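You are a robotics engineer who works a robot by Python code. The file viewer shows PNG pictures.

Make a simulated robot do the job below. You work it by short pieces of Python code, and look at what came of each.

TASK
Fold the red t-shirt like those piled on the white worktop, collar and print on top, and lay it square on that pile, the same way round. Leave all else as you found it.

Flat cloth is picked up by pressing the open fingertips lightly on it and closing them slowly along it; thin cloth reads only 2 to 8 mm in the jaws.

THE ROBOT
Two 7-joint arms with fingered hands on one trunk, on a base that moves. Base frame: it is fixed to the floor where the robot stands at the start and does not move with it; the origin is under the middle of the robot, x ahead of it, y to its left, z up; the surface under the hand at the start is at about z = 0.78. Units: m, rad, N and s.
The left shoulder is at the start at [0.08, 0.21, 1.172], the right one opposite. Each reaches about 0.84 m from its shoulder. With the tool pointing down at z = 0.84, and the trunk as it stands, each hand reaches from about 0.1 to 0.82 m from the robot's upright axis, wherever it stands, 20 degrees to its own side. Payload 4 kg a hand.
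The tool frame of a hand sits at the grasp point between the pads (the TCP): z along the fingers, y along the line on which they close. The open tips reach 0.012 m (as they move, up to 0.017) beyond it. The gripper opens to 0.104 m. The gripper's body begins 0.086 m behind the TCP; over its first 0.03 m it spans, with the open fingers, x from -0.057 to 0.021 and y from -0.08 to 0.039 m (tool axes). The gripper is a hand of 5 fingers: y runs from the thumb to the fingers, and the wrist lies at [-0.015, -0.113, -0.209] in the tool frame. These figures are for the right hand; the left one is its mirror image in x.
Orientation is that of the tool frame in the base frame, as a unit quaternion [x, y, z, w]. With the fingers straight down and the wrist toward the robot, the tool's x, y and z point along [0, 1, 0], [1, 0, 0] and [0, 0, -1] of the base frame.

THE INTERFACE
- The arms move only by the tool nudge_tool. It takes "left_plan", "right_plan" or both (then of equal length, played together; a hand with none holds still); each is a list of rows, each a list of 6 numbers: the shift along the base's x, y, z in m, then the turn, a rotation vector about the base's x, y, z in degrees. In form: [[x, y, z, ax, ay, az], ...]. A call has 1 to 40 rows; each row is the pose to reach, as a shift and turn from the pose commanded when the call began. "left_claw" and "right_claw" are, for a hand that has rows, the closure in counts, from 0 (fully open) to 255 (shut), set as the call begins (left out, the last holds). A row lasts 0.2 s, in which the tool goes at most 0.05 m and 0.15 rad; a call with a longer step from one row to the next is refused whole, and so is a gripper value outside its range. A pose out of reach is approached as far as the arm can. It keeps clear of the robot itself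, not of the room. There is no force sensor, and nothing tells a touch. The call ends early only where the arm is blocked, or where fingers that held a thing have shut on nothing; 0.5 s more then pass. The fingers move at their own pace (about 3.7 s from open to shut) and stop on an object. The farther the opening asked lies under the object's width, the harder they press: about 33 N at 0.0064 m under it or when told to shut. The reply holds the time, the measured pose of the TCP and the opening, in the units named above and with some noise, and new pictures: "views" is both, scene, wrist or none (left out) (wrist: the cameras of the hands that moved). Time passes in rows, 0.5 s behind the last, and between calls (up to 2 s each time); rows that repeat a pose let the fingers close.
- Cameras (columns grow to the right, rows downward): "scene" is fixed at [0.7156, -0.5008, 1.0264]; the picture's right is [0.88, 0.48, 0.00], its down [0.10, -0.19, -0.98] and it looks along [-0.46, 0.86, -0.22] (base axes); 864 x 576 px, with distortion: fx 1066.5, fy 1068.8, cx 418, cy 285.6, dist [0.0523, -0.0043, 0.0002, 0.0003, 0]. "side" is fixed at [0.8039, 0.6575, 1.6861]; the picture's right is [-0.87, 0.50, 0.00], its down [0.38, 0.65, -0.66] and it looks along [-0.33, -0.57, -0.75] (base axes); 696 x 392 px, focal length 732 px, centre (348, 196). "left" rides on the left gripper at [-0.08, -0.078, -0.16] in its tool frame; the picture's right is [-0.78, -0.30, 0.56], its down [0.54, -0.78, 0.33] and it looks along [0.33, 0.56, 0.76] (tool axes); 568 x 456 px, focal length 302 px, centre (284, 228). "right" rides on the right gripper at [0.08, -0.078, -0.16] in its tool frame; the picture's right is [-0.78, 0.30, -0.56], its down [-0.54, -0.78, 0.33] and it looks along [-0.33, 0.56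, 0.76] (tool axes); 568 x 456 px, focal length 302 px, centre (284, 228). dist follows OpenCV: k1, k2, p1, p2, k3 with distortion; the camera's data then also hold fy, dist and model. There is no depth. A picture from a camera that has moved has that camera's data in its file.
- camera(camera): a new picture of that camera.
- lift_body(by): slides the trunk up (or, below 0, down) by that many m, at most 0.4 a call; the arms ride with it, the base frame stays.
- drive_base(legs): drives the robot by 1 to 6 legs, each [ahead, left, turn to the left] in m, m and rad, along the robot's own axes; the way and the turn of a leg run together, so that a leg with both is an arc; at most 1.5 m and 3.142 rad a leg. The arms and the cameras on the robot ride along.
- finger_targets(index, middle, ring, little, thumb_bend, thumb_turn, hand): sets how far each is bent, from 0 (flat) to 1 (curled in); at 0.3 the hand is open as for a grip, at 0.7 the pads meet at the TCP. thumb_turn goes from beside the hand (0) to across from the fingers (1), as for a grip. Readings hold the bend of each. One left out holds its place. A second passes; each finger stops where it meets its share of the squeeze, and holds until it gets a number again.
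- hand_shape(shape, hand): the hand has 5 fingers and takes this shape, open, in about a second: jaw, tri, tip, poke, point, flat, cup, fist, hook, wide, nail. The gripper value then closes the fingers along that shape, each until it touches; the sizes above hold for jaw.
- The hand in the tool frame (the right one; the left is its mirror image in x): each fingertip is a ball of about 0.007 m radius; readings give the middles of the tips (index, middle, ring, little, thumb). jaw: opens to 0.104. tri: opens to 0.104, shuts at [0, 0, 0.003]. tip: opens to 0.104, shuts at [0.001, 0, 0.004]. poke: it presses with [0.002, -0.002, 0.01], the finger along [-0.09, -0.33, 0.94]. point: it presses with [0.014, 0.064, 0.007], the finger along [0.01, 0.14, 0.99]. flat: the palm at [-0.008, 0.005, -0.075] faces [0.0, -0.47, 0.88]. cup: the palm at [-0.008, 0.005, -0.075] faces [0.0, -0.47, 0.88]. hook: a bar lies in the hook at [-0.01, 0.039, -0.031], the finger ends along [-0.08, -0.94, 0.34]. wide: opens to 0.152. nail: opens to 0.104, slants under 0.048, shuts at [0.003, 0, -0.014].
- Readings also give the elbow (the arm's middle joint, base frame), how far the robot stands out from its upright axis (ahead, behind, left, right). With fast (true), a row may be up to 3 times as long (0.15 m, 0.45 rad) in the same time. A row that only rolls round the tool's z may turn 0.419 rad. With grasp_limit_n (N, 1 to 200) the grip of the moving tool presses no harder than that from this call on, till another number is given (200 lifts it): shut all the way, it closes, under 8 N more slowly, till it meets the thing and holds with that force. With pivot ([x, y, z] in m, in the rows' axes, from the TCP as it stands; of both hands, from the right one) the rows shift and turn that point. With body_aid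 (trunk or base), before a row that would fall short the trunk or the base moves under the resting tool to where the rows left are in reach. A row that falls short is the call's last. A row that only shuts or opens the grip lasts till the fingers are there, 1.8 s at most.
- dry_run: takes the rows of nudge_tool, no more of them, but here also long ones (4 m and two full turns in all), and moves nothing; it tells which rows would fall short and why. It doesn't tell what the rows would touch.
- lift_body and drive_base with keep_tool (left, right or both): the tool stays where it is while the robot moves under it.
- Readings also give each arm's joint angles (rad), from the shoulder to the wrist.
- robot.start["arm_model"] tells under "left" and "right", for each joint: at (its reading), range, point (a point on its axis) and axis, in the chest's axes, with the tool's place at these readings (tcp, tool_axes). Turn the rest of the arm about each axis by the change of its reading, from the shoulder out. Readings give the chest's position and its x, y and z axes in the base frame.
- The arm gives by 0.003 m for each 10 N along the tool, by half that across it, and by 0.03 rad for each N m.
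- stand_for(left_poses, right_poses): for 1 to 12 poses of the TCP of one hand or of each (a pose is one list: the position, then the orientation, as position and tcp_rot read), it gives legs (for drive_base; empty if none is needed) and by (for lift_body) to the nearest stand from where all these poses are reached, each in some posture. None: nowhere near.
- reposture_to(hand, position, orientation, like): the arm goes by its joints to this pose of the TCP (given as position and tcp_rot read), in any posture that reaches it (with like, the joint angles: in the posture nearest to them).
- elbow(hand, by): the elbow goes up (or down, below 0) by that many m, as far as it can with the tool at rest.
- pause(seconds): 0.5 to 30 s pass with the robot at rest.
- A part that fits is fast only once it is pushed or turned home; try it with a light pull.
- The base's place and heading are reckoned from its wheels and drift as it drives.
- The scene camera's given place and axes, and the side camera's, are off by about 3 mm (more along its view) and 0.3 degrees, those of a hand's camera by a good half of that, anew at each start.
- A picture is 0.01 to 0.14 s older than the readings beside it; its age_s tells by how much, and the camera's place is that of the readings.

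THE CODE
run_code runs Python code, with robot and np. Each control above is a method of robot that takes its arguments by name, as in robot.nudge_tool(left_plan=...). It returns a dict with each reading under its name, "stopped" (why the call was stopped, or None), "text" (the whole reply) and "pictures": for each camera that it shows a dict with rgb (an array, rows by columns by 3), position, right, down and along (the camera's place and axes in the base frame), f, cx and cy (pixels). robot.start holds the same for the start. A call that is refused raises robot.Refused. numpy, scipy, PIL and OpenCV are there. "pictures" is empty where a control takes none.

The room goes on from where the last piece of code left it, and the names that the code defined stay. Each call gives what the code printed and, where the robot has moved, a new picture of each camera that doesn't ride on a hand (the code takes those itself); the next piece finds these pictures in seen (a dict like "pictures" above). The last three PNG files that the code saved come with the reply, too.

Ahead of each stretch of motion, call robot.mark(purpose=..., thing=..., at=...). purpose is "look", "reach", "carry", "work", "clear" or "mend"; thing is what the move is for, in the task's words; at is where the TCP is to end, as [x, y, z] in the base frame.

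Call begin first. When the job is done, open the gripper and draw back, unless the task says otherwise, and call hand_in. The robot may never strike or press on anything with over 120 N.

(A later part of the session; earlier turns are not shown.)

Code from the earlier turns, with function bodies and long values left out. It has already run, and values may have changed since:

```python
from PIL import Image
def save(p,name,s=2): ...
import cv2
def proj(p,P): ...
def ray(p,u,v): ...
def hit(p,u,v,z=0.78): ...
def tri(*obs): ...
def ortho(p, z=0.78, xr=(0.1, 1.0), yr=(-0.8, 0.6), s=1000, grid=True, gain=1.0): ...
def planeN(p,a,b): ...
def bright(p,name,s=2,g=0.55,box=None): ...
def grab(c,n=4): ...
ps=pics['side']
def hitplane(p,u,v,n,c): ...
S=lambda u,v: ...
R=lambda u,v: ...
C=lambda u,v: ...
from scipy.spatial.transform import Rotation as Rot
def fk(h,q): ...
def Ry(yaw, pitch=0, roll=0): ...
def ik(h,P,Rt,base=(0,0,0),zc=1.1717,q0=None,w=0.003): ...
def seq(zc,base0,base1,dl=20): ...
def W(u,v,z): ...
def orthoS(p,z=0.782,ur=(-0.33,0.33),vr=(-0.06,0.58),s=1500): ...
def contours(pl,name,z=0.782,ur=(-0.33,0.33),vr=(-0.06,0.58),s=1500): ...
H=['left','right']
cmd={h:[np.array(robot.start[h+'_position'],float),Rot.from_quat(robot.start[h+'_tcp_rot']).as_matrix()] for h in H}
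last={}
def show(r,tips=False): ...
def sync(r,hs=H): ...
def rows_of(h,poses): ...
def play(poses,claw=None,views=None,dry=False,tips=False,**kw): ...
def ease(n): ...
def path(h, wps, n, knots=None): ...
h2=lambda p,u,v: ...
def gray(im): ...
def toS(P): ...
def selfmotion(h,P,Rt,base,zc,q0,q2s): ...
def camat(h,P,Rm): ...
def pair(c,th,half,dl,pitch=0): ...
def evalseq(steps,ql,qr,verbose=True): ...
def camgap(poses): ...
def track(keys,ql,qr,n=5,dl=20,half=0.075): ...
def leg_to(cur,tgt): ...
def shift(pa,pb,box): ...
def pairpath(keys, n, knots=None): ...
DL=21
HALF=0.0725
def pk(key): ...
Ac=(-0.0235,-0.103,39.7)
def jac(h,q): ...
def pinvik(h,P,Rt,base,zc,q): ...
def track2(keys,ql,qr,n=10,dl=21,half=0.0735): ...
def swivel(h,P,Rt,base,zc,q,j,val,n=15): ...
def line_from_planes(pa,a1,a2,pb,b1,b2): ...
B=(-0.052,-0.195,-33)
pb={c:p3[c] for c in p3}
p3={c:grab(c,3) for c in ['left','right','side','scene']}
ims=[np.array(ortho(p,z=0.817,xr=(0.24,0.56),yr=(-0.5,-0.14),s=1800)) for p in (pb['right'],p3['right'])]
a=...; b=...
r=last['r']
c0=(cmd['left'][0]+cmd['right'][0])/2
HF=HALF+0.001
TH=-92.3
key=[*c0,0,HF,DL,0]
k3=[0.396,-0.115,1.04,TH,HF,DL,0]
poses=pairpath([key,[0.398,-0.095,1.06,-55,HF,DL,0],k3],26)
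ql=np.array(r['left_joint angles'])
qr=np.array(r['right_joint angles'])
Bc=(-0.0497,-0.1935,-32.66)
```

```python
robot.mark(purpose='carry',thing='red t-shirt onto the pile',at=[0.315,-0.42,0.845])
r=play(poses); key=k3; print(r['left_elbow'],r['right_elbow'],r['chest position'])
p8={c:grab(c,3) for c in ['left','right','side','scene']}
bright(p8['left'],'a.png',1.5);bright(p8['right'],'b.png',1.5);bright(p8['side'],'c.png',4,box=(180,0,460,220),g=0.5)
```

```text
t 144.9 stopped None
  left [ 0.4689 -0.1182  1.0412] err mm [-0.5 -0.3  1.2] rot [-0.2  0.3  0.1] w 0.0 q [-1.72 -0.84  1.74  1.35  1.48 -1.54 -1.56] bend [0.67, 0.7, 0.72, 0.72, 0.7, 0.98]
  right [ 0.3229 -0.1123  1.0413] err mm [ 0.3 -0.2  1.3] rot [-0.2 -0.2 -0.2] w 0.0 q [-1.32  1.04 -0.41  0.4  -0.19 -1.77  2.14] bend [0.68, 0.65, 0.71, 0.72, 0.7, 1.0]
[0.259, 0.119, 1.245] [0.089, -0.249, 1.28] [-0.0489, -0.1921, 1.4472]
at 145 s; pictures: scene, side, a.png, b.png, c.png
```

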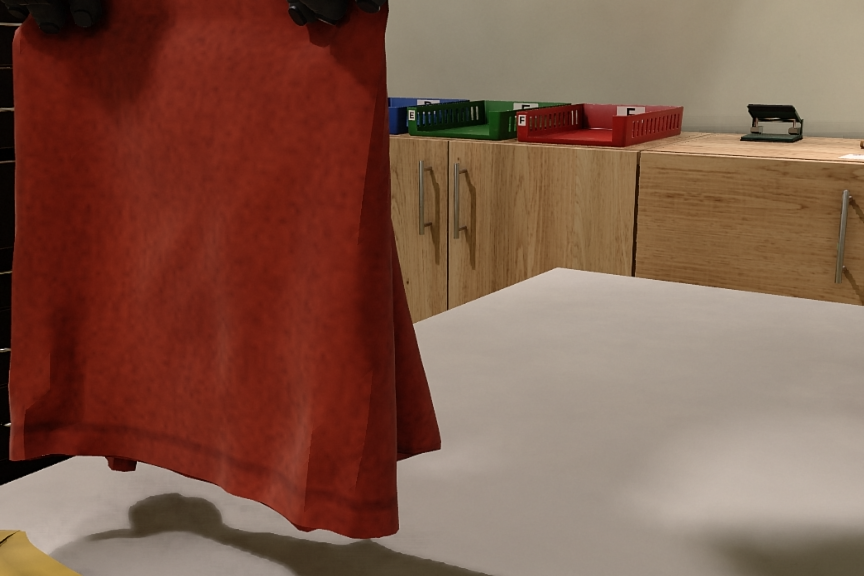

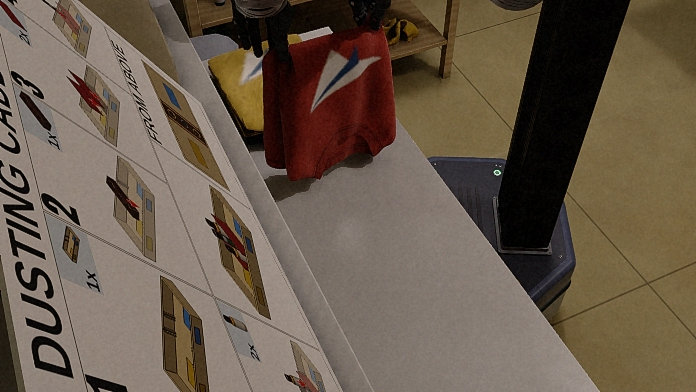

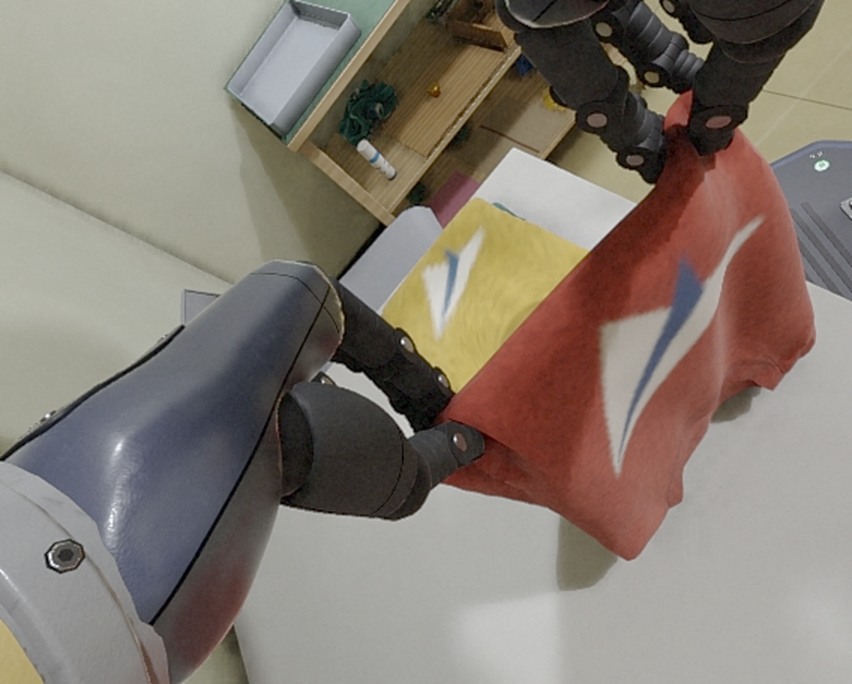

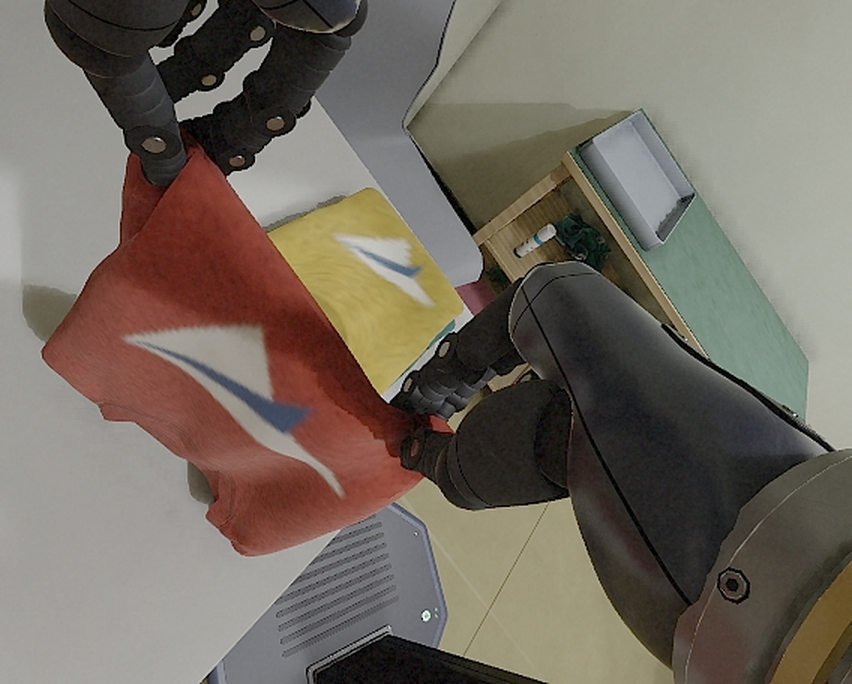

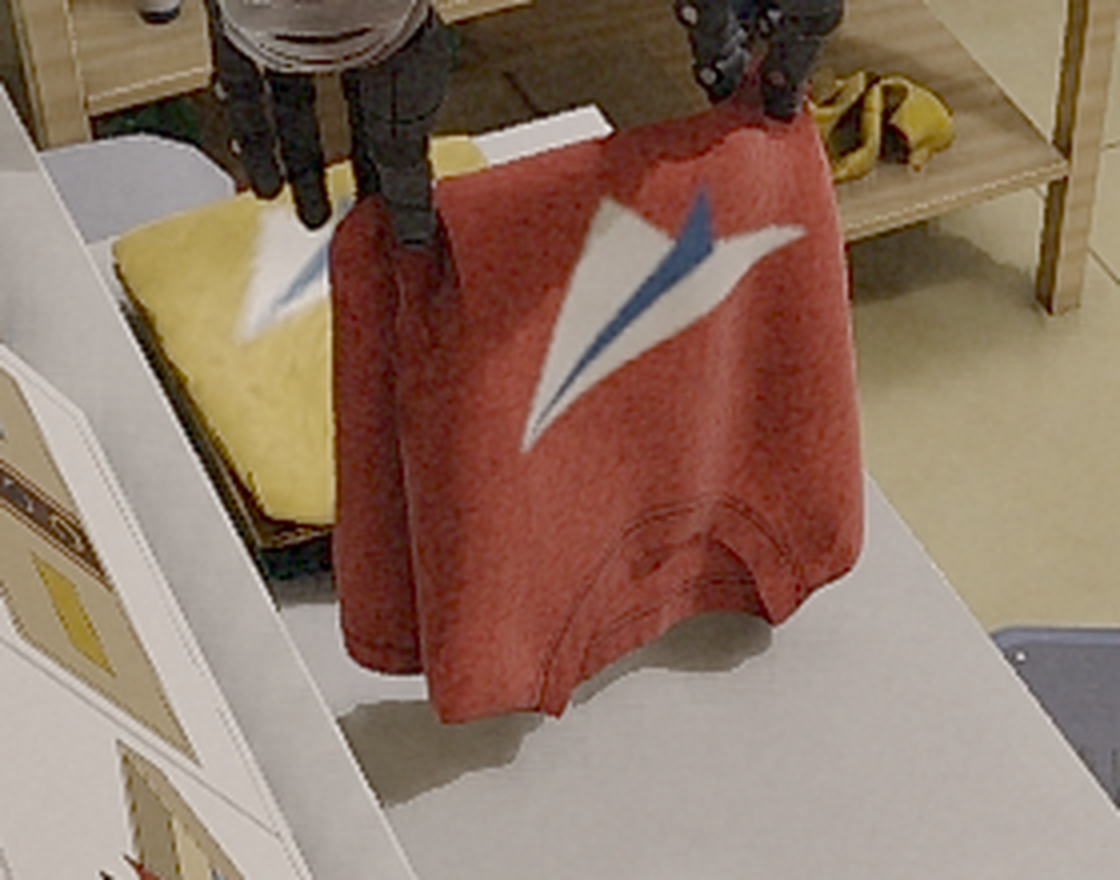

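```python
S4=lambda u,v:(p8['side'],180+u/4-0.4,v/4-0.4)
T15=lambda c,u,v:(p8[c],u/1.5-0.2,v/1.5-0.2)
print('hem far corner',tri(S4(375,672),(p8['scene'],385,538)))
print('far shoulder',tri(S4(443,722),(p8['scene'],440,448)),tri(T15('left',630,559),T15('right',42,355)))
print('far collar tip',tri(T15('left',681,505),T15('right',105,418)),'near tip',tri(T15('left',773,389),T15('right',206,516)))
print('near shoulder',tri(T15('left',812,348),T15('right',243,555)))
print('hem near',hitplane(p8['scene'],15,460,[1,0,0],0.30),hitplane(p8['scene'],15,460,[0,1,0],-0.15),'hem mid',hitplane(p8['scene'],200,482,[0,1,0],-0.135))
print('pile corners',tri(T15('left',474,197),T15('right',466,309)),tri(T15('left',437,338),T15('right',334,235)))
ims=[np.array(ortho(p,z=0.817,xr=(0.24,0.56),yr=(-0.5,-0.14),s=1800)) for p in (p8['left'],p8['right'])]
Image.fromarray(np.hstack(ims)).save('c.png')
lay=[key,[0.396,-0.135,1.018,TH,HF,DL,0],[0.395,-0.21,1.005,TH,HF,DL,0],[0.393,-0.27,0.972,TH,HF,DL,0],[0.391,-0.34,0.912,TH,HF,DL,0],[0.389,-0.395,0.865,TH,HF,DL,0],[0.388,-0.42,0.845,TH,HF,DL,0]]
d=play(pairpath(lay,20),dry=True)
```

```text
hem far corner (array([ 0.49415424, -0.12421544,  0.81503643]), [0.0011221379993431846, 0.0011221379993431597])
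far shoulder (array([ 0.49117953, -0.06638125,  0.83682983]), [0.0015219906260768288, 0.001521990626076827]) (array([ 0.48558558, -0.06175332,  0.84189369]), [0.0015302851201431725, 0.0015302851201431924])
far collar tip (array([ 0.4360336 , -0.06431541,  0.81075795]), [0.0028329089982540804, 0.0028329089982540826]) near tip (array([ 0.33797973, -0.06243902,  0.83677923]), [0.0014663041053727076, 0.0014663041053726694])
near shoulder (array([ 0.2965798 , -0.06316219,  0.81920283]), [0.0019826266001003166, 0.0019826266001003257])
hem near [ 0.3        -0.1539426   0.82480436] [ 0.29527602 -0.15        0.8225129 ] hem mid [ 0.40095587 -0.135       0.8259966 ]
pile corners (array([ 0.28843764, -0.45062112,  0.78678557]), [0.00046332647173703584, 0.0004633264717370942]) (array([ 0.45718623, -0.33805953,  0.81158987]), [0.00023136370526604316, 0.0002313637052660457])
left hand would fall short: row 6, 7, 8, 9, 10, 11, 12, 13, 14, 15, 16, 17, 18, 19, 20 (row 6: joint 1 at its end (1 is at the shoulder); short by 0.021 m and 0.0 rad; the last pose is in reach with the trunk moved by -0.1 m; with body_aid the robot looks for a place from which the rows are in reach)
left fingertips at the last pose, as now bent (base frame): [[0.451, -0.428, 0.841], [0.463, -0.431, 0.842], [0.484, -0.435, 0.846], [0.499, -0.442, 0.858], [0.456, -0.412, 0.843]]
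right fingertips at the last pose, as now bent (base frame): [[0.321, -0.421, 0.841], [0.307, -0.431, 0.839], [0.287, -0.428, 0.846], [0.274, -0.434, 0.858], [0.305, -0.414, 0.843]]
at 145 s; pictures: scene, side, c.png
```

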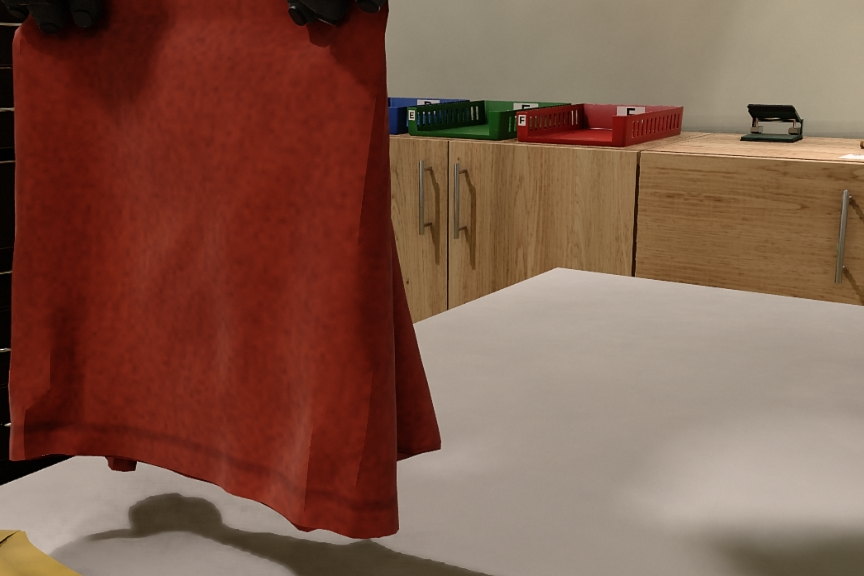

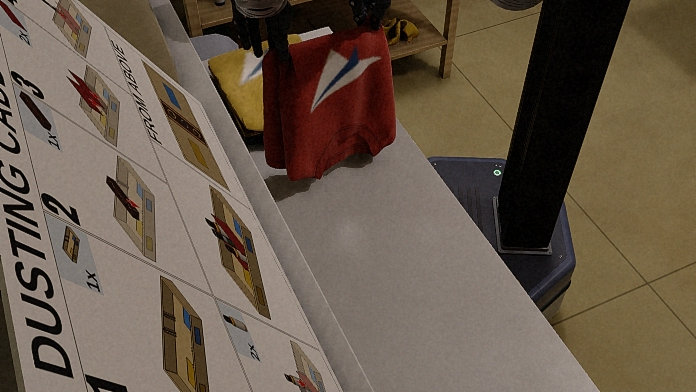

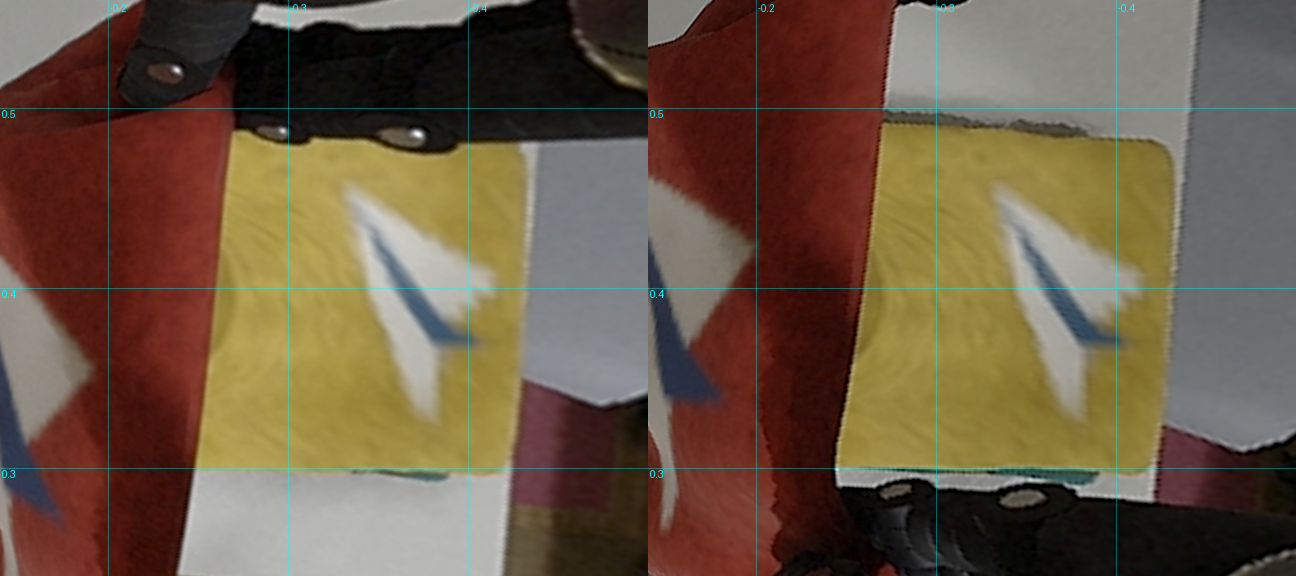

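```python
r=last['r']; qL0=np.array(r['left_joint angles']);qR0=np.array(r['right_joint angles'])
def pair2(c,th,half,dl,pitch=0,roll=0):
    pp=pair(c,th,half,dl,pitch); f=np.array([np.cos(np.radians(th)),np.sin(np.radians(th)),0])
    Rr=Rot.from_rotvec(np.radians(roll)*f).as_matrix()
    return {h:(pp[h][0],Rr@pp[h][1]) for h in H}
pp=pair2([0.39,-0.3,0.9],TH,HF,DL,0,10); print('wrists roll+10',[(pp[h][0]+pp[h][1]@[0,-0.113,-0.209]).round(3) for h in H])
pp=pair2([0.39,-0.3,0.9],TH,HF,DL,10,0); print('wrists pitch+10',[(pp[h][0]+pp[h][1]@[0,-0.113,-0.209]).round(3) for h in H])
pp=pair2([0.39,-0.3,0.9],TH,HF,DL,0,0); print('wrists',[(pp[h][0]+pp[h][1]@[0,-0.113,-0.209]).round(3) for h in H])
ys=[(-0.115,1.04),(-0.17,1.025),(-0.22,1.015),(-0.27,0.98),(-0.32,0.935),(-0.37,0.885),(-0.42,0.845)]
def scan(b,zc,roll=0):
    out=[];ql,qr=qL0,qR0
    for y,z in ys:
        pp=pair2([0.393,y,z],TH,HF,DL,0,roll)
        q1,el,_,ml=ik('left',*pp['left'],b,zc,qL0); q2,er,_,mr=ik('right',*pp['right'],b,zc,qR0)
        out.append(('L' if el>0.004 else '.')+('R' if er>0.004 else '.'))
    return ' '.join(out)
import time;t0=time.time()
for b in [(-0.05,-0.194,-33),(-0.055,-0.3,-33),(-0.055,-0.3,-50),(-0.055,-0.38,-35),(-0.055,-0.38,-45),(-0.055,-0.22,-65),(-0.055,-0.45,-30)]:
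    for zc in (1.447,1.33):
        print(b,zc,scan(b,zc),'| roll10',scan(b,zc,10))
print(time.time()-t0)
```

```text
wrists roll+10 [array([ 0.471, -0.198,  1.113]), array([ 0.245, -0.189,  1.099])]
wrists pitch+10 [array([ 0.507, -0.237,  1.124]), array([ 0.279, -0.228,  1.124])]
wrists [array([ 0.508, -0.199,  1.109]), array([ 0.28 , -0.19 ,  1.109])]
(-0.05, -0.194, -33) 1.447 .. .. L. L. L. L. L. | roll10 .. .. L. L. L. L. L.
(-0.05, -0.194, -33) 1.33 .. .. L. L. L. L. L. | roll10 .. .. L. L. L. L. L.
(-0.055, -0.3, -33) 1.447 .R .R .. L. L. L. L. | roll10 .R .R .. .. L. L. L.
(-0.055, -0.3, -33) 1.33 .R .. .. .. L. L. L. | roll10 .R .. .. .. L. L. L.
(-0.055, -0.3, -50) 1.447 .R .R .R .R .R .R LR | roll10 .R .R .R .. .. .. ..
(-0.055, -0.3, -50) 1.33 .R .R .. .. .. .. .. | roll10 .R .. .. .. .. .. ..
(-0.055, -0.38, -35) 1.447 .R .R .R .R .R LR LR | roll10 .R .R .R .R .R .R LR
(-0.055, -0.38, -35) 1.33 .R .R .R .. .. .. L. | roll10 .R .R .R .. .. .. L.
(-0.055, -0.38, -45) 1.447 .R .R .R .R .R .R LR | roll10 .R .R .R .R .R .R .R
(-0.055, -0.38, -45) 1.33 LR .R .R .R .. .. .. | roll10 .R .R .R .. .. .. ..
(-0.055, -0.22, -65) 1.447 .R .R .. .. .. .R .R | roll10 .R .. .. .. .. .. .R
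(-0.055, -0.22, -65) 1.33 .R .. .. .. .. .. .. | roll10 .. .. .. .. .. .. ..
(-0.055, -0.45, -30) 1.447 .R .R .R .R .R LR LR | roll10 .R .R .R .R .R .R LR
(-0.055, -0.45, -30) 1.33 LR .R .R .R .R .. L. | roll10 .R .R .R .R .. .. ..
12.010160684585571
at 145 s; pictures: none, as the robot has not moved
```

```python
def scan2(b,zc,roll=0):
    out=[]
    for y,z in ys+[(-0.435,0.845)]:
        pp=pair2([0.393,y,z],TH,HF,DL,0,roll)
        q1,el,_,ml=ik('left',*pp['left'],b,zc,qL0); q2,er,_,mr=ik('right',*pp['right'],b,zc,qR0)
        out.append('%s%.2f/%s%.2f'%('!' if el>0.004 else '',ml,'!' if er>0.004 else '',mr))
    return ' '.join(out)
for b in [(-0.045,-0.194,-65),(-0.045,-0.194,-72),(-0.04,-0.21,-68),(-0.03,-0.194,-70)]:
    for zc in (1.36,1.31): print(b,zc,scan2(b,zc))
for b in [(-0.035,-0.194,-70)]:
    P1=(0.396,-0.165,1.025)
    track2([(key[:3],TH,Bc,1.447),(P1,TH,Bc,1.447),(P1,TH,b,1.447),(P1,TH,b,1.33),((0.394,-0.22,1.015),TH,b,1.33),((0.392,-0.32,0.935),TH,b,1.33),((0.39,-0.42,0.845),TH,b,1.33)],qL0,qR0)
    print('trunk first')
    track2([(key[:3],TH,Bc,1.447),(key[:3],TH,Bc,1.33),(key[:3],TH,b,1.33),((0.394,-0.22,1.015),TH,b,1.33),((0.392,-0.32,0.935),TH,b,1.33),((0.39,-0.42,0.845),TH,b,1.33)],qL0,qR0)
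```

```text
(-0.045, -0.194, -65) 1.36 0.17/0.14 0.24/0.22 0.29/0.19 0.37/0.26 0.44/0.40 0.45/0.57 0.21/0.54 0.14/0.55
(-0.045, -0.194, -65) 1.31 0.10/0.19 0.17/0.12 0.22/0.11 0.30/0.15 0.38/0.28 0.44/0.44 0.26/0.60 0.20/0.61
(-0.045, -0.194, -72) 1.36 0.15/0.06 0.22/0.28 0.27/0.25 0.36/0.32 0.44/0.46 0.50/0.56 0.44/0.38 0.38/0.39
(-0.045, -0.194, -72) 1.31 0.08/0.12 0.15/0.17 0.20/0.16 0.29/0.20 0.38/0.32 0.45/0.49 0.47/0.63 0.43/0.64
(-0.04, -0.21, -68) 1.36 0.15/!0.03 0.22/0.25 0.28/0.21 0.36/0.27 0.45/0.40 0.51/0.58 0.39/0.51 0.33/0.52
(-0.04, -0.21, -68) 1.31 0.08/0.11 0.15/0.15 0.21/0.12 0.29/0.15 0.38/0.27 0.46/0.43 0.44/0.59 0.38/0.61
(-0.03, -0.194, -70) 1.36 0.17/0.17 0.24/0.20 0.29/0.18 0.38/0.26 0.46/0.40 0.53/0.58 0.43/0.56 0.36/0.56
(-0.03, -0.194, -70) 1.31 0.10/0.15 0.17/0.12 0.22/0.12 0.31/0.14 0.40/0.27 0.48/0.44 0.47/0.60 0.40/0.62
  -> [ 0.4  -0.16  1.02] -92.3 m 0.02 0.19 e 0.000 0.000 [-1.84 -0.87  1.66  1.3   1.52 -1.38 -1.5 ] [-1.18  0.87 -0.43  0.66 -0.23 -1.82  2.07]
  -> [ 0.4  -0.16  1.02] -92.3 m 0.15 0.16 e 0.000 0.001 [-0.68 -0.87  1.52  1.46  1.52 -1.56 -1.74] [-1.7   1.12 -0.5   0.19 -0.16 -1.49  1.94]
  -> [ 0.4  -0.16  1.02] -92.3 m 0.11 0.16 e 0.001 0.001 [-0.71 -1.04  1.7   1.66  1.7  -1.72 -1.5 ] [-1.61  1.14 -0.51  0.59 -0.17 -1.84  1.78]
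  -> [ 0.39 -0.22  1.01] -92.3 m 0.11 0.14 e 0.000 0.000 [-0.81 -0.99  1.67  1.72  1.65 -1.63 -1.38] [-1.46  1.02 -0.53  0.8  -0.2  -1.87  1.7 ]
  -> [ 0.39 -0.32  0.94] -92.3 m 0.18 0.15 e 0.000 0.000 [-1.03 -0.82  1.54  1.62  1.44 -1.38 -1.29] [-1.23  0.81 -0.56  0.89 -0.25 -1.67  1.63]
  -> [ 0.39 -0.42  0.84] -92.3 m 0.35 0.36 e 0.001 0.000 [-1.41 -0.69  1.57  1.31  1.34 -1.12 -1.3 ] [-1.05  0.73 -0.57  0.72 -0.28 -1.34  1.59]
trunk first
  -> [ 0.4  -0.12  1.04] -92.3 m 0.12 0.02 e 0.001 0.001 [-1.75 -1.02  1.89  1.51  1.63 -1.69 -1.34] [-1.46  1.09  0.2   0.67 -0.81 -1.98  1.82]
  -> [ 0.4  -0.12  1.04] -92.3 m 0.04 0.02 e 0.000 0.001 [-0.69 -0.95  1.93  1.59  1.6  -1.97 -1.59] [-1.84  1.28  0.12  0.31 -0.75 -1.74  1.77]
  -> [ 0.39 -0.22  1.01] -92.3 m 0.06 0.03 e 0.000 0.001 [-0.84 -0.82  1.84  1.72  1.5  -1.8  -1.38] [-1.71  0.98  0.12  0.8  -0.76 -1.77  1.51]
  -> [ 0.39 -0.32  0.94] -92.3 m 0.23 0.17 e 0.001 0.000 [-1.05 -0.66  1.71  1.62  1.29 -1.54 -1.33] [-1.54  0.77  0.14  0.89 -0.74 -1.57  1.43]
  -> [ 0.39 -0.42  0.84] -92.3 m 0.44 0.34 e 0.001 0.000 [-1.43 -0.58  1.73  1.31  1.2  -1.23 -1.33] [-1.34  0.69  0.16  0.72 -0.75 -1.24  1.42]
at 145 s; pictures: none, as the robot has not moved
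```

```python
def track3(keys,ql,qr,n=10):
    for a,b in zip(keys[:-1],keys[1:]):
        ql,qr=track2([a,b],ql,qr,n)
        print('       R elbow',fk('right',qr)[2][3].round(2),'wrist',fk('right',qr)[2][5].round(2),' L elbow',fk('left',ql)[2][3].round(2))
    return ql,qr
print('now R elbow',fk('right',qR0)[2][3].round(2),fk('right',qR0)[2][5].round(2))
print('column foot',[ (Rot.from_euler('z',32.66,degrees=True).as_matrix()@(hit(ps,u,v,0.27)-[-0.0497,-0.1935,0]))[:2].round(2).tolist() for u,v in [(497,249),(551,254),(494,198)]])
b1=(-0.053,-0.2985,-32.66)
for b2,z1,z2 in [((-0.053,-0.31,-48),1.431,1.33),((-0.053,-0.32,-47),1.431,1.31)]:
    print(b2)
    track3([(key[:3],TH,Bc,1.447),((0.396,-0.115,1.024),TH,Bc,z1),((0.393,-0.22,1.024),TH,b1,z1),((0.392,-0.295,0.967),TH,b1,z1),((0.392,-0.295,0.967),TH,b1,z2),((0.392,-0.295,0.967),TH,b2,z2),((0.391,-0.37,0.895),TH,b2,z2),((0.39,-0.42,0.845),TH,b2,z2),((0.39,-0.435,0.845),TH,b2,z2)],qL0,qR0)
```

```text
now R elbow [ 0.15  0.03 -0.17] [ 0.17  0.33 -0.2 ]
column foot [[-0.05, 0.08], [-0.18, 0.09], [-0.06, -0.08]]
(-0.053, -0.31, -48)
  -> [ 0.4  -0.12  1.02] -92.3 m 0.14 0.25 e 0.000 0.000 [-1.73 -0.84  1.75  1.33  1.47 -1.53 -1.57] [-1.32  1.05 -0.4   0.37 -0.19 -1.75  2.14]
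       R elbow [ 0.15  0.03 -0.16] wrist [ 0.17  0.33 -0.2 ]  L elbow [ 0.09  0.43 -0.2 ]
  -> [ 0.39 -0.22  1.02] -92.3 m 0.14 0.25 e 0.000 0.000 [-1.73 -0.84  1.75  1.33  1.47 -1.53 -1.57] [-1.32  1.05 -0.4   0.37 -0.19 -1.75  2.14]
       R elbow [ 0.15  0.03 -0.16] wrist [ 0.17  0.33 -0.2 ]  L elbow [ 0.09  0.43 -0.2 ]
  -> [ 0.39 -0.3   0.97] -92.3 m 0.03 0.25 e 0.067 0.000 [-1.84 -0.87  1.52  1.27  1.57 -1.26 -1.53] [-1.14  0.8  -0.44  0.65 -0.24 -1.73  2.09]
       R elbow [ 0.17 -0.03 -0.22] wrist [ 0.21  0.26 -0.25]  L elbow [ 0.12  0.44 -0.19]
  -> [ 0.39 -0.3   0.97] -92.3 m 0.03 0.02 e 0.181 0.000 [-1.84 -0.98  1.51  1.44  1.64 -1.27 -1.25] [-1.21  0.81 -0.18  0.93 -0.49 -1.97  1.85]
       R elbow [ 0.15 -0.02 -0.22] wrist [ 0.21  0.27 -0.15]  L elbow [ 0.12  0.45 -0.17]
  -> [ 0.39 -0.3   0.97] -92.3 m 0.03 0.05 e 0.000 0.000 [-1.37 -1.05  1.52  1.55  1.69 -1.39 -1.41] [-1.41  0.96 -0.22  0.67 -0.43 -1.83  1.85]
       R elbow [ 0.12  0.02 -0.19] wrist [ 0.13  0.32 -0.15]  L elbow [ 0.01  0.46 -0.15]
  -> [ 0.39 -0.37  0.9 ] -92.3 m 0.11 0.18 e 0.000 0.000 [-1.59 -0.91  1.47  1.39  1.58 -1.2  -1.39] [-1.26  0.76 -0.24  0.78 -0.46 -1.69  1.81]
       R elbow [ 0.14 -0.03 -0.23] wrist [ 0.18  0.27 -0.23]  L elbow [ 0.06  0.45 -0.18]
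  -> [ 0.39 -0.42  0.84] -92.3 m 0.08 0.33 e 0.000 0.000 [-1.78 -0.83  1.49  1.21  1.55 -1.08 -1.41] [-1.17  0.66 -0.24  0.76 -0.49 -1.55  1.8 ]
       R elbow [ 0.15 -0.06 -0.25] wrist [ 0.22  0.23 -0.28]  L elbow [ 0.1   0.43 -0.2 ]
  -> [ 0.39 -0.44  0.84] -92.3 m 0.03 0.46 e 0.000 0.000 [-1.84 -0.83  1.5   1.19  1.55 -1.06 -1.39] [-1.13  0.64 -0.24  0.8  -0.49 -1.54  1.77]
       R elbow [ 0.15 -0.07 -0.25] wrist [ 0.23  0.22 -0.28]  L elbow [ 0.12  0.43 -0.2 ]
(-0.053, -0.32, -47)
  -> [ 0.4  -0.12  1.02] -92.3 m 0.14 0.25 e 0.000 0.000 [-1.73 -0.84  1.75  1.33  1.47 -1.53 -1.57] [-1.32  1.05 -0.4   0.37 -0.19 -1.75  2.14]
       R elbow [ 0.15  0.03 -0.16] wrist [ 0.17  0.33 -0.2 ]  L elbow [ 0.09  0.43 -0.2 ]
  -> [ 0.39 -0.22  1.02] -92.3 m 0.14 0.25 e 0.000 0.000 [-1.73 -0.84  1.75  1.33  1.47 -1.53 -1.57] [-1.32  1.05 -0.4   0.37 -0.19 -1.75  2.14]
       R elbow [ 0.15  0.03 -0.16] wrist [ 0.17  0.33 -0.2 ]  L elbow [ 0.09  0.43 -0.2 ]
  -> [ 0.39 -0.3   0.97] -92.3 m 0.03 0.25 e 0.067 0.000 [-1.84 -0.87  1.52  1.27  1.57 -1.26 -1.53] [-1.14  0.8  -0.44  0.65 -0.24 -1.73  2.09]
       R elbow [ 0.17 -0.03 -0.22] wrist [ 0.21  0.26 -0.25]  L elbow [ 0.12  0.44 -0.19]
  -> [ 0.39 -0.3   0.97] -92.3 m 0.03 0.02 e 0.113 0.000 [-1.84 -1.    1.68  1.5   1.62 -1.43 -1.29] [-1.31  0.82  0.02  0.97 -0.66 -1.98  1.76]
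       R elbow [ 0.13 -0.01 -0.22] wrist [ 0.21  0.27 -0.13]  L elbow [ 0.12  0.46 -0.16]
  -> [ 0.39 -0.3   0.97] -92.3 m 0.03 0.04 e 0.000 0.000 [-1.38 -0.99  1.65  1.57  1.62 -1.52 -1.39] [-1.48  0.99 -0.02  0.67 -0.61 -1.85  1.8 ]
       R elbow [ 0.1   0.03 -0.18] wrist [ 0.12  0.32 -0.13]  L elbow [ 0.01  0.45 -0.17]
  -> [ 0.39 -0.37  0.9 ] -92.3 m 0.18 0.17 e 0.000 0.000 [-1.58 -0.86  1.58  1.43  1.5  -1.32 -1.37] [-1.36  0.76 -0.02  0.82 -0.62 -1.72  1.74]
       R elbow [ 0.12 -0.02 -0.23] wrist [ 0.18  0.27 -0.21]  L elbow [ 0.06  0.44 -0.19]
  -> [ 0.39 -0.42  0.84] -92.3 m 0.11 0.30 e 0.000 0.000 [-1.76 -0.79  1.59  1.27  1.46 -1.19 -1.38] [-1.27  0.66 -0.02  0.82 -0.63 -1.58  1.73]
       R elbow [ 0.13 -0.05 -0.25] wrist [ 0.21  0.24 -0.26]  L elbow [ 0.1   0.42 -0.21]
  -> [ 0.39 -0.44  0.84] -92.3 m 0.05 0.43 e 0.000 0.000 [-1.81 -0.79  1.6   1.26  1.45 -1.17 -1.36] [-1.24  0.63 -0.01  0.86 -0.63 -1.57  1.7 ]
       R elbow [ 0.13 -0.06 -0.25] wrist [ 0.22  0.23 -0.26]  L elbow [ 0.11  0.42 -0.21]
at 145 s; pictures: none, as the robot has not moved
```

```python
def segd(a,b,c,d,n=12):
    t=np.linspace(0,1,n)[:,None]; A=a+t*(b-a);B=c+t*(d-c); return np.linalg.norm(A[:,None]-B[None],axis=2).min()
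def clear(ql,qr):
    L=fk('left',ql)[2];Rr=fk('right',qr)[2]
    return min(segd(L[1],L[3],Rr[3],Rr[5]),segd(L[3],L[5],Rr[3],Rr[5]))
print('now',clear(qL0,qR0))
sl=[(-0.25,1.005),(-0.28,0.98),(-0.32,0.945),(-0.37,0.895),(-0.425,0.845)]
res=[]
for by in (-0.30,-0.34,-0.38):
  for hd in (-38,-45,-52):
    for zc in (1.40,1.36,1.32):
        row=[]
        for y,z in sl:
            pp=pair([0.392,y,z],TH,HF,DL)
            q1,el,_,ml=ik('left',*pp['left'],(-0.053,by,hd),zc,qL0); q2,er,_,mr=ik('right',*pp['right'],(-0.053,by,hd),zc,qR0)
            row.append(('L' if el>0.004 else '')+('R' if er>0.004 else '') or '%.2f/%.2f'%(min(ml,mr),clear(q1,q2)))
        if '/' in row[-1]: print(by,hd,zc,row)
```

```text
now 0.1042144247522455
-0.3 -52 1.4 ['0.23/0.08', '0.35/0.10', '0.42/0.13', '0.33/0.15', '0.06/0.18']
-0.3 -52 1.36 ['0.23/0.07', '0.24/0.09', '0.29/0.12', '0.37/0.15', '0.13/0.18']
-0.3 -52 1.32 ['0.13/0.06', '0.13/0.07', '0.19/0.11', '0.30/0.15', '0.17/0.18']
-0.34 -45 1.36 ['0.14/0.07', '0.26/0.09', '0.28/0.12', '0.25/0.14', '0.03/0.18']
-0.34 -45 1.32 ['0.17/0.06', '0.14/0.07', '0.17/0.10', '0.26/0.15', '0.07/0.17']
-0.34 -52 1.4 ['R', 'R', '0.13/0.11', '0.17/0.13', '0.06/0.17']
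-0.34 -52 1.36 ['R', '0.20/0.07', '0.35/0.10', '0.43/0.13', '0.27/0.16']
-0.34 -52 1.32 ['0.14/0.04', '0.22/0.06', '0.23/0.09', '0.31/0.13', '0.31/0.16']
-0.38 -45 1.36 ['R', 'R', '0.17/0.10', '0.32/0.12', '0.16/0.15']
-0.38 -45 1.32 ['R', '0.07/0.06', '0.24/0.08', '0.29/0.12', '0.20/0.15']
-0.38 -52 1.36 ['R', 'R', 'R', '0.15/0.11', '0.20/0.14']
-0.38 -52 1.32 ['R', 'R', '0.23/0.07', '0.37/0.11', '0.44/0.14']
at 145 s; pictures: none, as the robot has not moved
```

```python
def track4(keys,ql,qr,n=10):
    for a,b in zip(keys[:-1],keys[1:]):
        ql,qr=track2([a,b],ql,qr,n); print('        clear %.3f'%clear(ql,qr))
    return ql,qr
b1=(-0.055,-0.3335,-32.66)
for b2,z2 in [((-0.053,-0.32,-50),1.35),((-0.053,-0.335,-48),1.34)]:
    print(b2)
    track4([(key[:3],TH,Bc,1.447),((0.399,-0.115,1.005),TH,Bc,1.447),((0.394,-0.255,1.005),TH,b1,1.447),((0.393,-0.305,0.958),TH,b1,1.447),((0.393,-0.305,0.958),TH,b2,1.447),((0.392,-0.33,0.935),TH,b2,1.447),((0.392,-0.33,0.935),TH,b2,z2),((0.391,-0.37,0.895),TH,b2,z2),((0.39,-0.42,0.845),TH,b2,z2),((0.39,-0.43,0.845),TH,b2,z2)],qL0,qR0)
```

```text
(-0.053, -0.32, -50)
  -> [ 0.4  -0.12  1.  ] -92.3 m 0.11 0.07 e 0.000 0.000 [-1.76 -0.81  1.73  1.23  1.45 -1.47 -1.65] [-1.37  1.12 -0.39  0.11 -0.17 -1.58  2.19]
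        clear 0.104
  -> [ 0.39 -0.26  1.  ] -92.3 m 0.11 0.07 e 0.000 0.000 [-1.76 -0.81  1.73  1.23  1.45 -1.47 -1.65] [-1.37  1.12 -0.39  0.11 -0.17 -1.58  2.19]
        clear 0.104
  -> [ 0.39 -0.3   0.96] -92.3 m 0.02 0.11 e 0.246 0.000 [-1.85 -0.88  1.48  1.12  1.64 -1.23 -1.6 ] [-1.25  0.92 -0.42  0.33 -0.2  -1.57  2.17]
        clear 0.161
  -> [ 0.39 -0.3   0.96] -92.3 m 0.02 0.05 e 0.003 0.007 [-1.35 -0.77  1.51  1.25  1.48 -1.32 -1.69] [-1.48  1.05 -0.44  0.09 -0.2  -1.4   2.09]
        clear 0.132
  -> [ 0.39 -0.33  0.94] -92.3 m 0.38 0.05 e 0.000 0.007 [-1.44 -0.73  1.52  1.18  1.46 -1.26 -1.69] [-1.44  1.   -0.45  0.09 -0.21 -1.34  2.09]
        clear 0.143
  -> [ 0.39 -0.33  0.94] -92.3 m 0.29 0.04 e 0.000 0.001 [-1.37 -0.86  1.56  1.46  1.51 -1.4  -1.47] [-1.32  0.92 -0.47  0.61 -0.23 -1.72  1.93]
        clear 0.133
  -> [ 0.39 -0.37  0.9 ] -92.3 m 0.30 0.30 e 0.000 0.000 [-1.49 -0.79  1.55  1.35  1.46 -1.29 -1.47] [-1.23  0.82 -0.48  0.64 -0.26 -1.63  1.92]
        clear 0.160
  -> [ 0.39 -0.42  0.84] -92.3 m 0.17 0.39 e 0.000 0.000 [-1.7  -0.72  1.58  1.18  1.44 -1.15 -1.49] [-1.14  0.73 -0.5   0.61 -0.29 -1.49  1.91]
        clear 0.177
  -> [ 0.39 -0.43  0.84] -92.3 m 0.14 0.52 e 0.001 0.000 [-1.73 -0.72  1.59  1.17  1.44 -1.14 -1.48] [-1.11  0.72 -0.5   0.65 -0.3  -1.49  1.89]
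        clear 0.181
(-0.053, -0.335, -48)
  -> [ 0.4  -0.12  1.  ] -92.3 m 0.11 0.07 e 0.000 0.000 [-1.76 -0.81  1.73  1.23  1.45 -1.47 -1.65] [-1.37  1.12 -0.39  0.11 -0.17 -1.58  2.19]
        clear 0.104
  -> [ 0.39 -0.26  1.  ] -92.3 m 0.11 0.07 e 0.000 0.000 [-1.76 -0.81  1.73  1.23  1.45 -1.47 -1.65] [-1.37  1.12 -0.39  0.11 -0.17 -1.58  2.19]
        clear 0.104
  -> [ 0.39 -0.3   0.96] -92.3 m 0.02 0.11 e 0.246 0.000 [-1.85 -0.88  1.48  1.12  1.64 -1.23 -1.6 ] [-1.25  0.92 -0.42  0.33 -0.2  -1.57  2.17]
        clear 0.161
  -> [ 0.39 -0.3   0.96] -92.3 m 0.02 0.04 e 0.008 0.012 [-1.4  -0.88  1.39  1.23  1.62 -1.24 -1.71] [-1.49  1.06 -0.43  0.07 -0.19 -1.41  2.11]
        clear 0.151
  -> [ 0.39 -0.33  0.94] -92.3 m 0.28 0.04 e 0.000 0.011 [-1.48 -0.83  1.4   1.17  1.61 -1.18 -1.71] [-1.45  1.01 -0.44  0.07 -0.2  -1.36  2.11]
        clear 0.161
  -> [ 0.39 -0.33  0.94] -92.3 m 0.16 0.04 e 0.001 0.004 [-1.4  -0.99  1.46  1.47  1.65 -1.31 -1.47] [-1.33  0.94 -0.46  0.6  -0.23 -1.75  1.95]
        clear 0.143
  -> [ 0.39 -0.37  0.9 ] -92.3 m 0.17 0.26 e 0.000 0.000 [-1.52 -0.91  1.43  1.37  1.6  -1.21 -1.46] [-1.24  0.83 -0.47  0.65 -0.25 -1.67  1.94]
        clear 0.174
  -> [ 0.39 -0.42  0.84] -92.3 m 0.16 0.34 e 0.000 0.000 [-1.71 -0.83  1.45  1.2   1.57 -1.09 -1.48] [-1.14  0.74 -0.49  0.64 -0.29 -1.54  1.93]
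        clear 0.189
  -> [ 0.39 -0.43  0.84] -92.3 m 0.13 0.47 e 0.001 0.000 [-1.74 -0.82  1.46  1.2   1.57 -1.08 -1.47] [-1.11  0.72 -0.49  0.68 -0.29 -1.54  1.91]
        clear 0.192
at 145 s; pictures: none, as the robot has not moved
```

```python
b2=(-0.053,-0.315,-53)
track4([((0.394,-0.255,1.003),TH,b1,1.41),((0.393,-0.295,0.968),TH,b1,1.41),((0.393,-0.295,0.968),TH,b2,1.41),((0.391,-0.37,0.895),TH,b2,1.40),((0.39,-0.42,0.845),TH,b2,1.37),((0.39,-0.43,0.845),TH,b2,1.37)],qL0,qR0)
r=robot.lift_body(by=-0.037)
for h in H: cmd[h][0]=cmd[h][0]+[0,0,-0.037]
show(r)
cur=r['robot x, y, heading']; print(cur)
d=np.array([-0.002,-0.14]); th0=cur[2]
leg=(np.array([[np.cos(th0),np.sin(th0)],[-np.sin(th0),np.cos(th0)]])@d).tolist()+[0.]
print(leg)
p9={c:grab(c,2) for c in ['side','scene']}
bright(p9['scene'],'c.png',1.2,g=0.5)
```

```text
-> [ 0.39 -0.3   0.97] -92.3 m 0.02 0.26 e 0.000 0.000 [-1.85 -0.79  1.73  1.24  1.44 -1.42 -1.57] [-1.23  0.91 -0.42  0.51 -0.21 -1.73  2.11]
        clear 0.125
  -> [ 0.39 -0.3   0.97] -92.3 m 0.09 0.19 e 0.000 0.000 [-1.22 -0.73  1.65  1.39  1.38 -1.51 -1.63] [-1.49  1.06 -0.46  0.23 -0.18 -1.53  2.02]
        clear 0.100
  -> [ 0.39 -0.37  0.9 ] -92.3 m 0.42 0.22 e 0.000 0.000 [-1.45 -0.63  1.65  1.22  1.32 -1.31 -1.61] [-1.32  0.88 -0.49  0.36 -0.23 -1.42  1.99]
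        clear 0.136
  -> [ 0.39 -0.42  0.84] -92.3 m 0.22 0.34 e 0.000 0.000 [-1.64 -0.62  1.69  1.13  1.32 -1.2  -1.57] [-1.2   0.78 -0.51  0.47 -0.26 -1.38  1.94]
        clear 0.160
  -> [ 0.39 -0.43  0.84] -92.3 m 0.19 0.43 e 0.001 0.000 [-1.68 -0.62  1.7   1.12  1.32 -1.19 -1.55] [-1.16  0.76 -0.52  0.5  -0.27 -1.39  1.92]
        clear 0.165
t 146.6 stopped None
  left [ 0.4684 -0.118   1.0049] err mm [-1.  -0.1  1.9] rot [-0.2  0.3  0.1] w 0.0 q [-1.72 -0.83  1.76  1.35  1.46 -1.55 -1.56] bend [0.67, 0.7, 0.72, 0.72, 0.7, 0.98]
  right [ 0.3223 -0.1124  1.0047] err mm [-0.3 -0.3  1.7] rot [-0.2 -0.2 -0.3] w 0.0 q [-1.32  1.04 -0.43  0.4  -0.17 -1.78  2.15] bend [0.68, 0.65, 0.71, 0.72, 0.7, 1.0]
[-0.0493, -0.1947, -0.57]
[0.07386468487243115, -0.11894540062018558, 0.0]
at 147 s; pictures: scene, side, c.png
```

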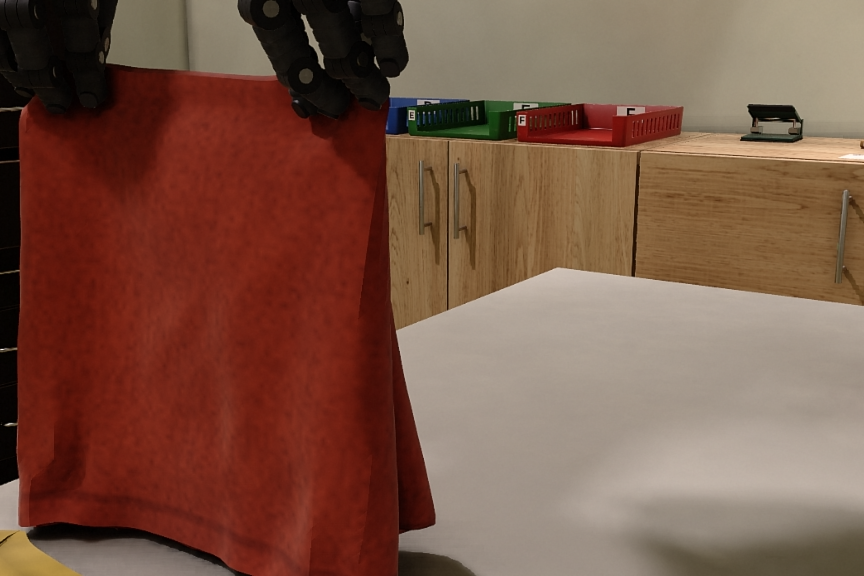

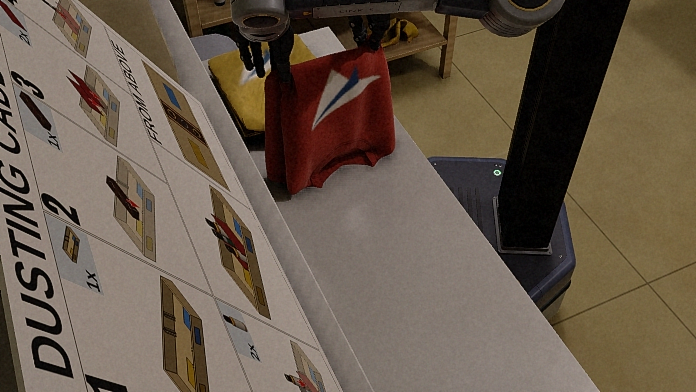

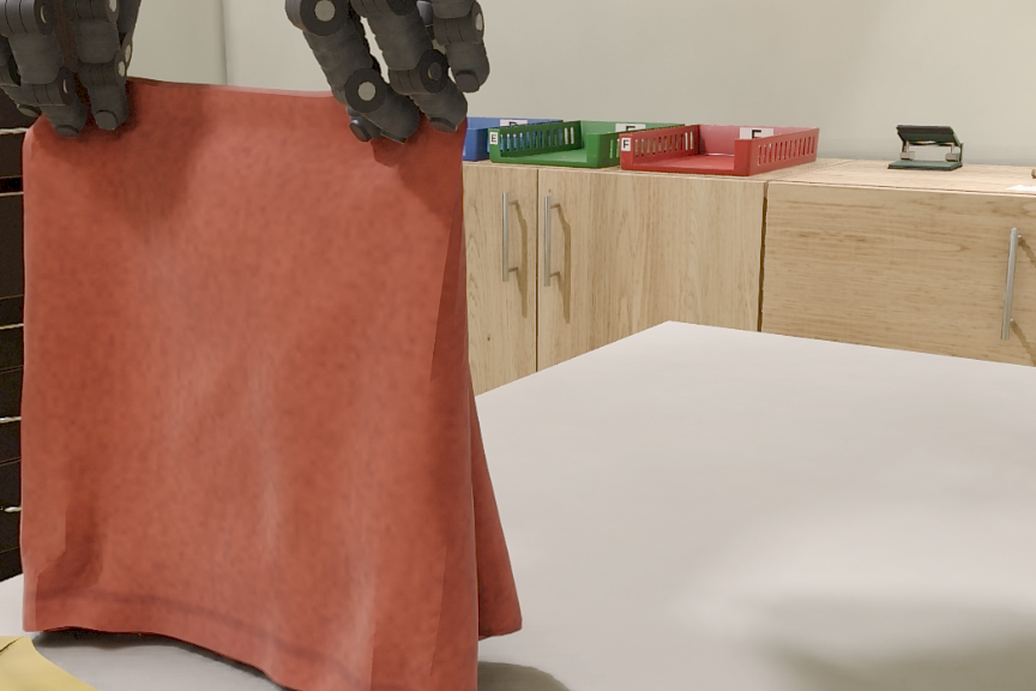

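```python
r=robot.drive_base(legs=[leg]); print(r['text'][:200])
sync(r)
for h in H: cmd[h][0]=cmd[h][0]+[0.0006,0.0002,-0.001]
show(r); print(r['robot x, y, heading'])
p9={c:grab(c,3) for c in ['left','right','side','scene']}
bright(p9['left'],'a.png',1.5);bright(p9['right'],'b.png',1.5);bright(p9['side'],'c.png',4,box=(180,0,460,220),g=0.5)
```

```text
clock: 149.1
left_position: [0.4669, -0.2584, 1.0049]
left_tcp_rot: [0.979, -0.202, -0.001, 0.003]
left_grip_width: 0.0
left_shape: jaw
left_bend: [0.67, 0.7, 0.72, 0.72, 0.7, 0.98]
left_fingertips: [
t 149.1 stopped None
  left [ 0.4669 -0.2584  1.0049] err mm [-0.6 -0.2  1. ] rot [0. 0. 0.] w 0.0 q [-1.72 -0.83  1.76  1.35  1.46 -1.55 -1.56] bend [0.67, 0.7, 0.72, 0.72, 0.7, 0.98]
  right [ 0.3206 -0.2529  1.0043] err mm [-0.6 -0.2  1. ] rot [0. 0. 0.] w 0.0 q [-1.32  1.04 -0.43  0.4  -0.17 -1.78  2.15] bend [0.68, 0.65, 0.71, 0.72, 0.7, 1.0]
[-0.0556, -0.3296, -0.573]
at 151 s; pictures: scene, side, a.png, b.png, c.png
```

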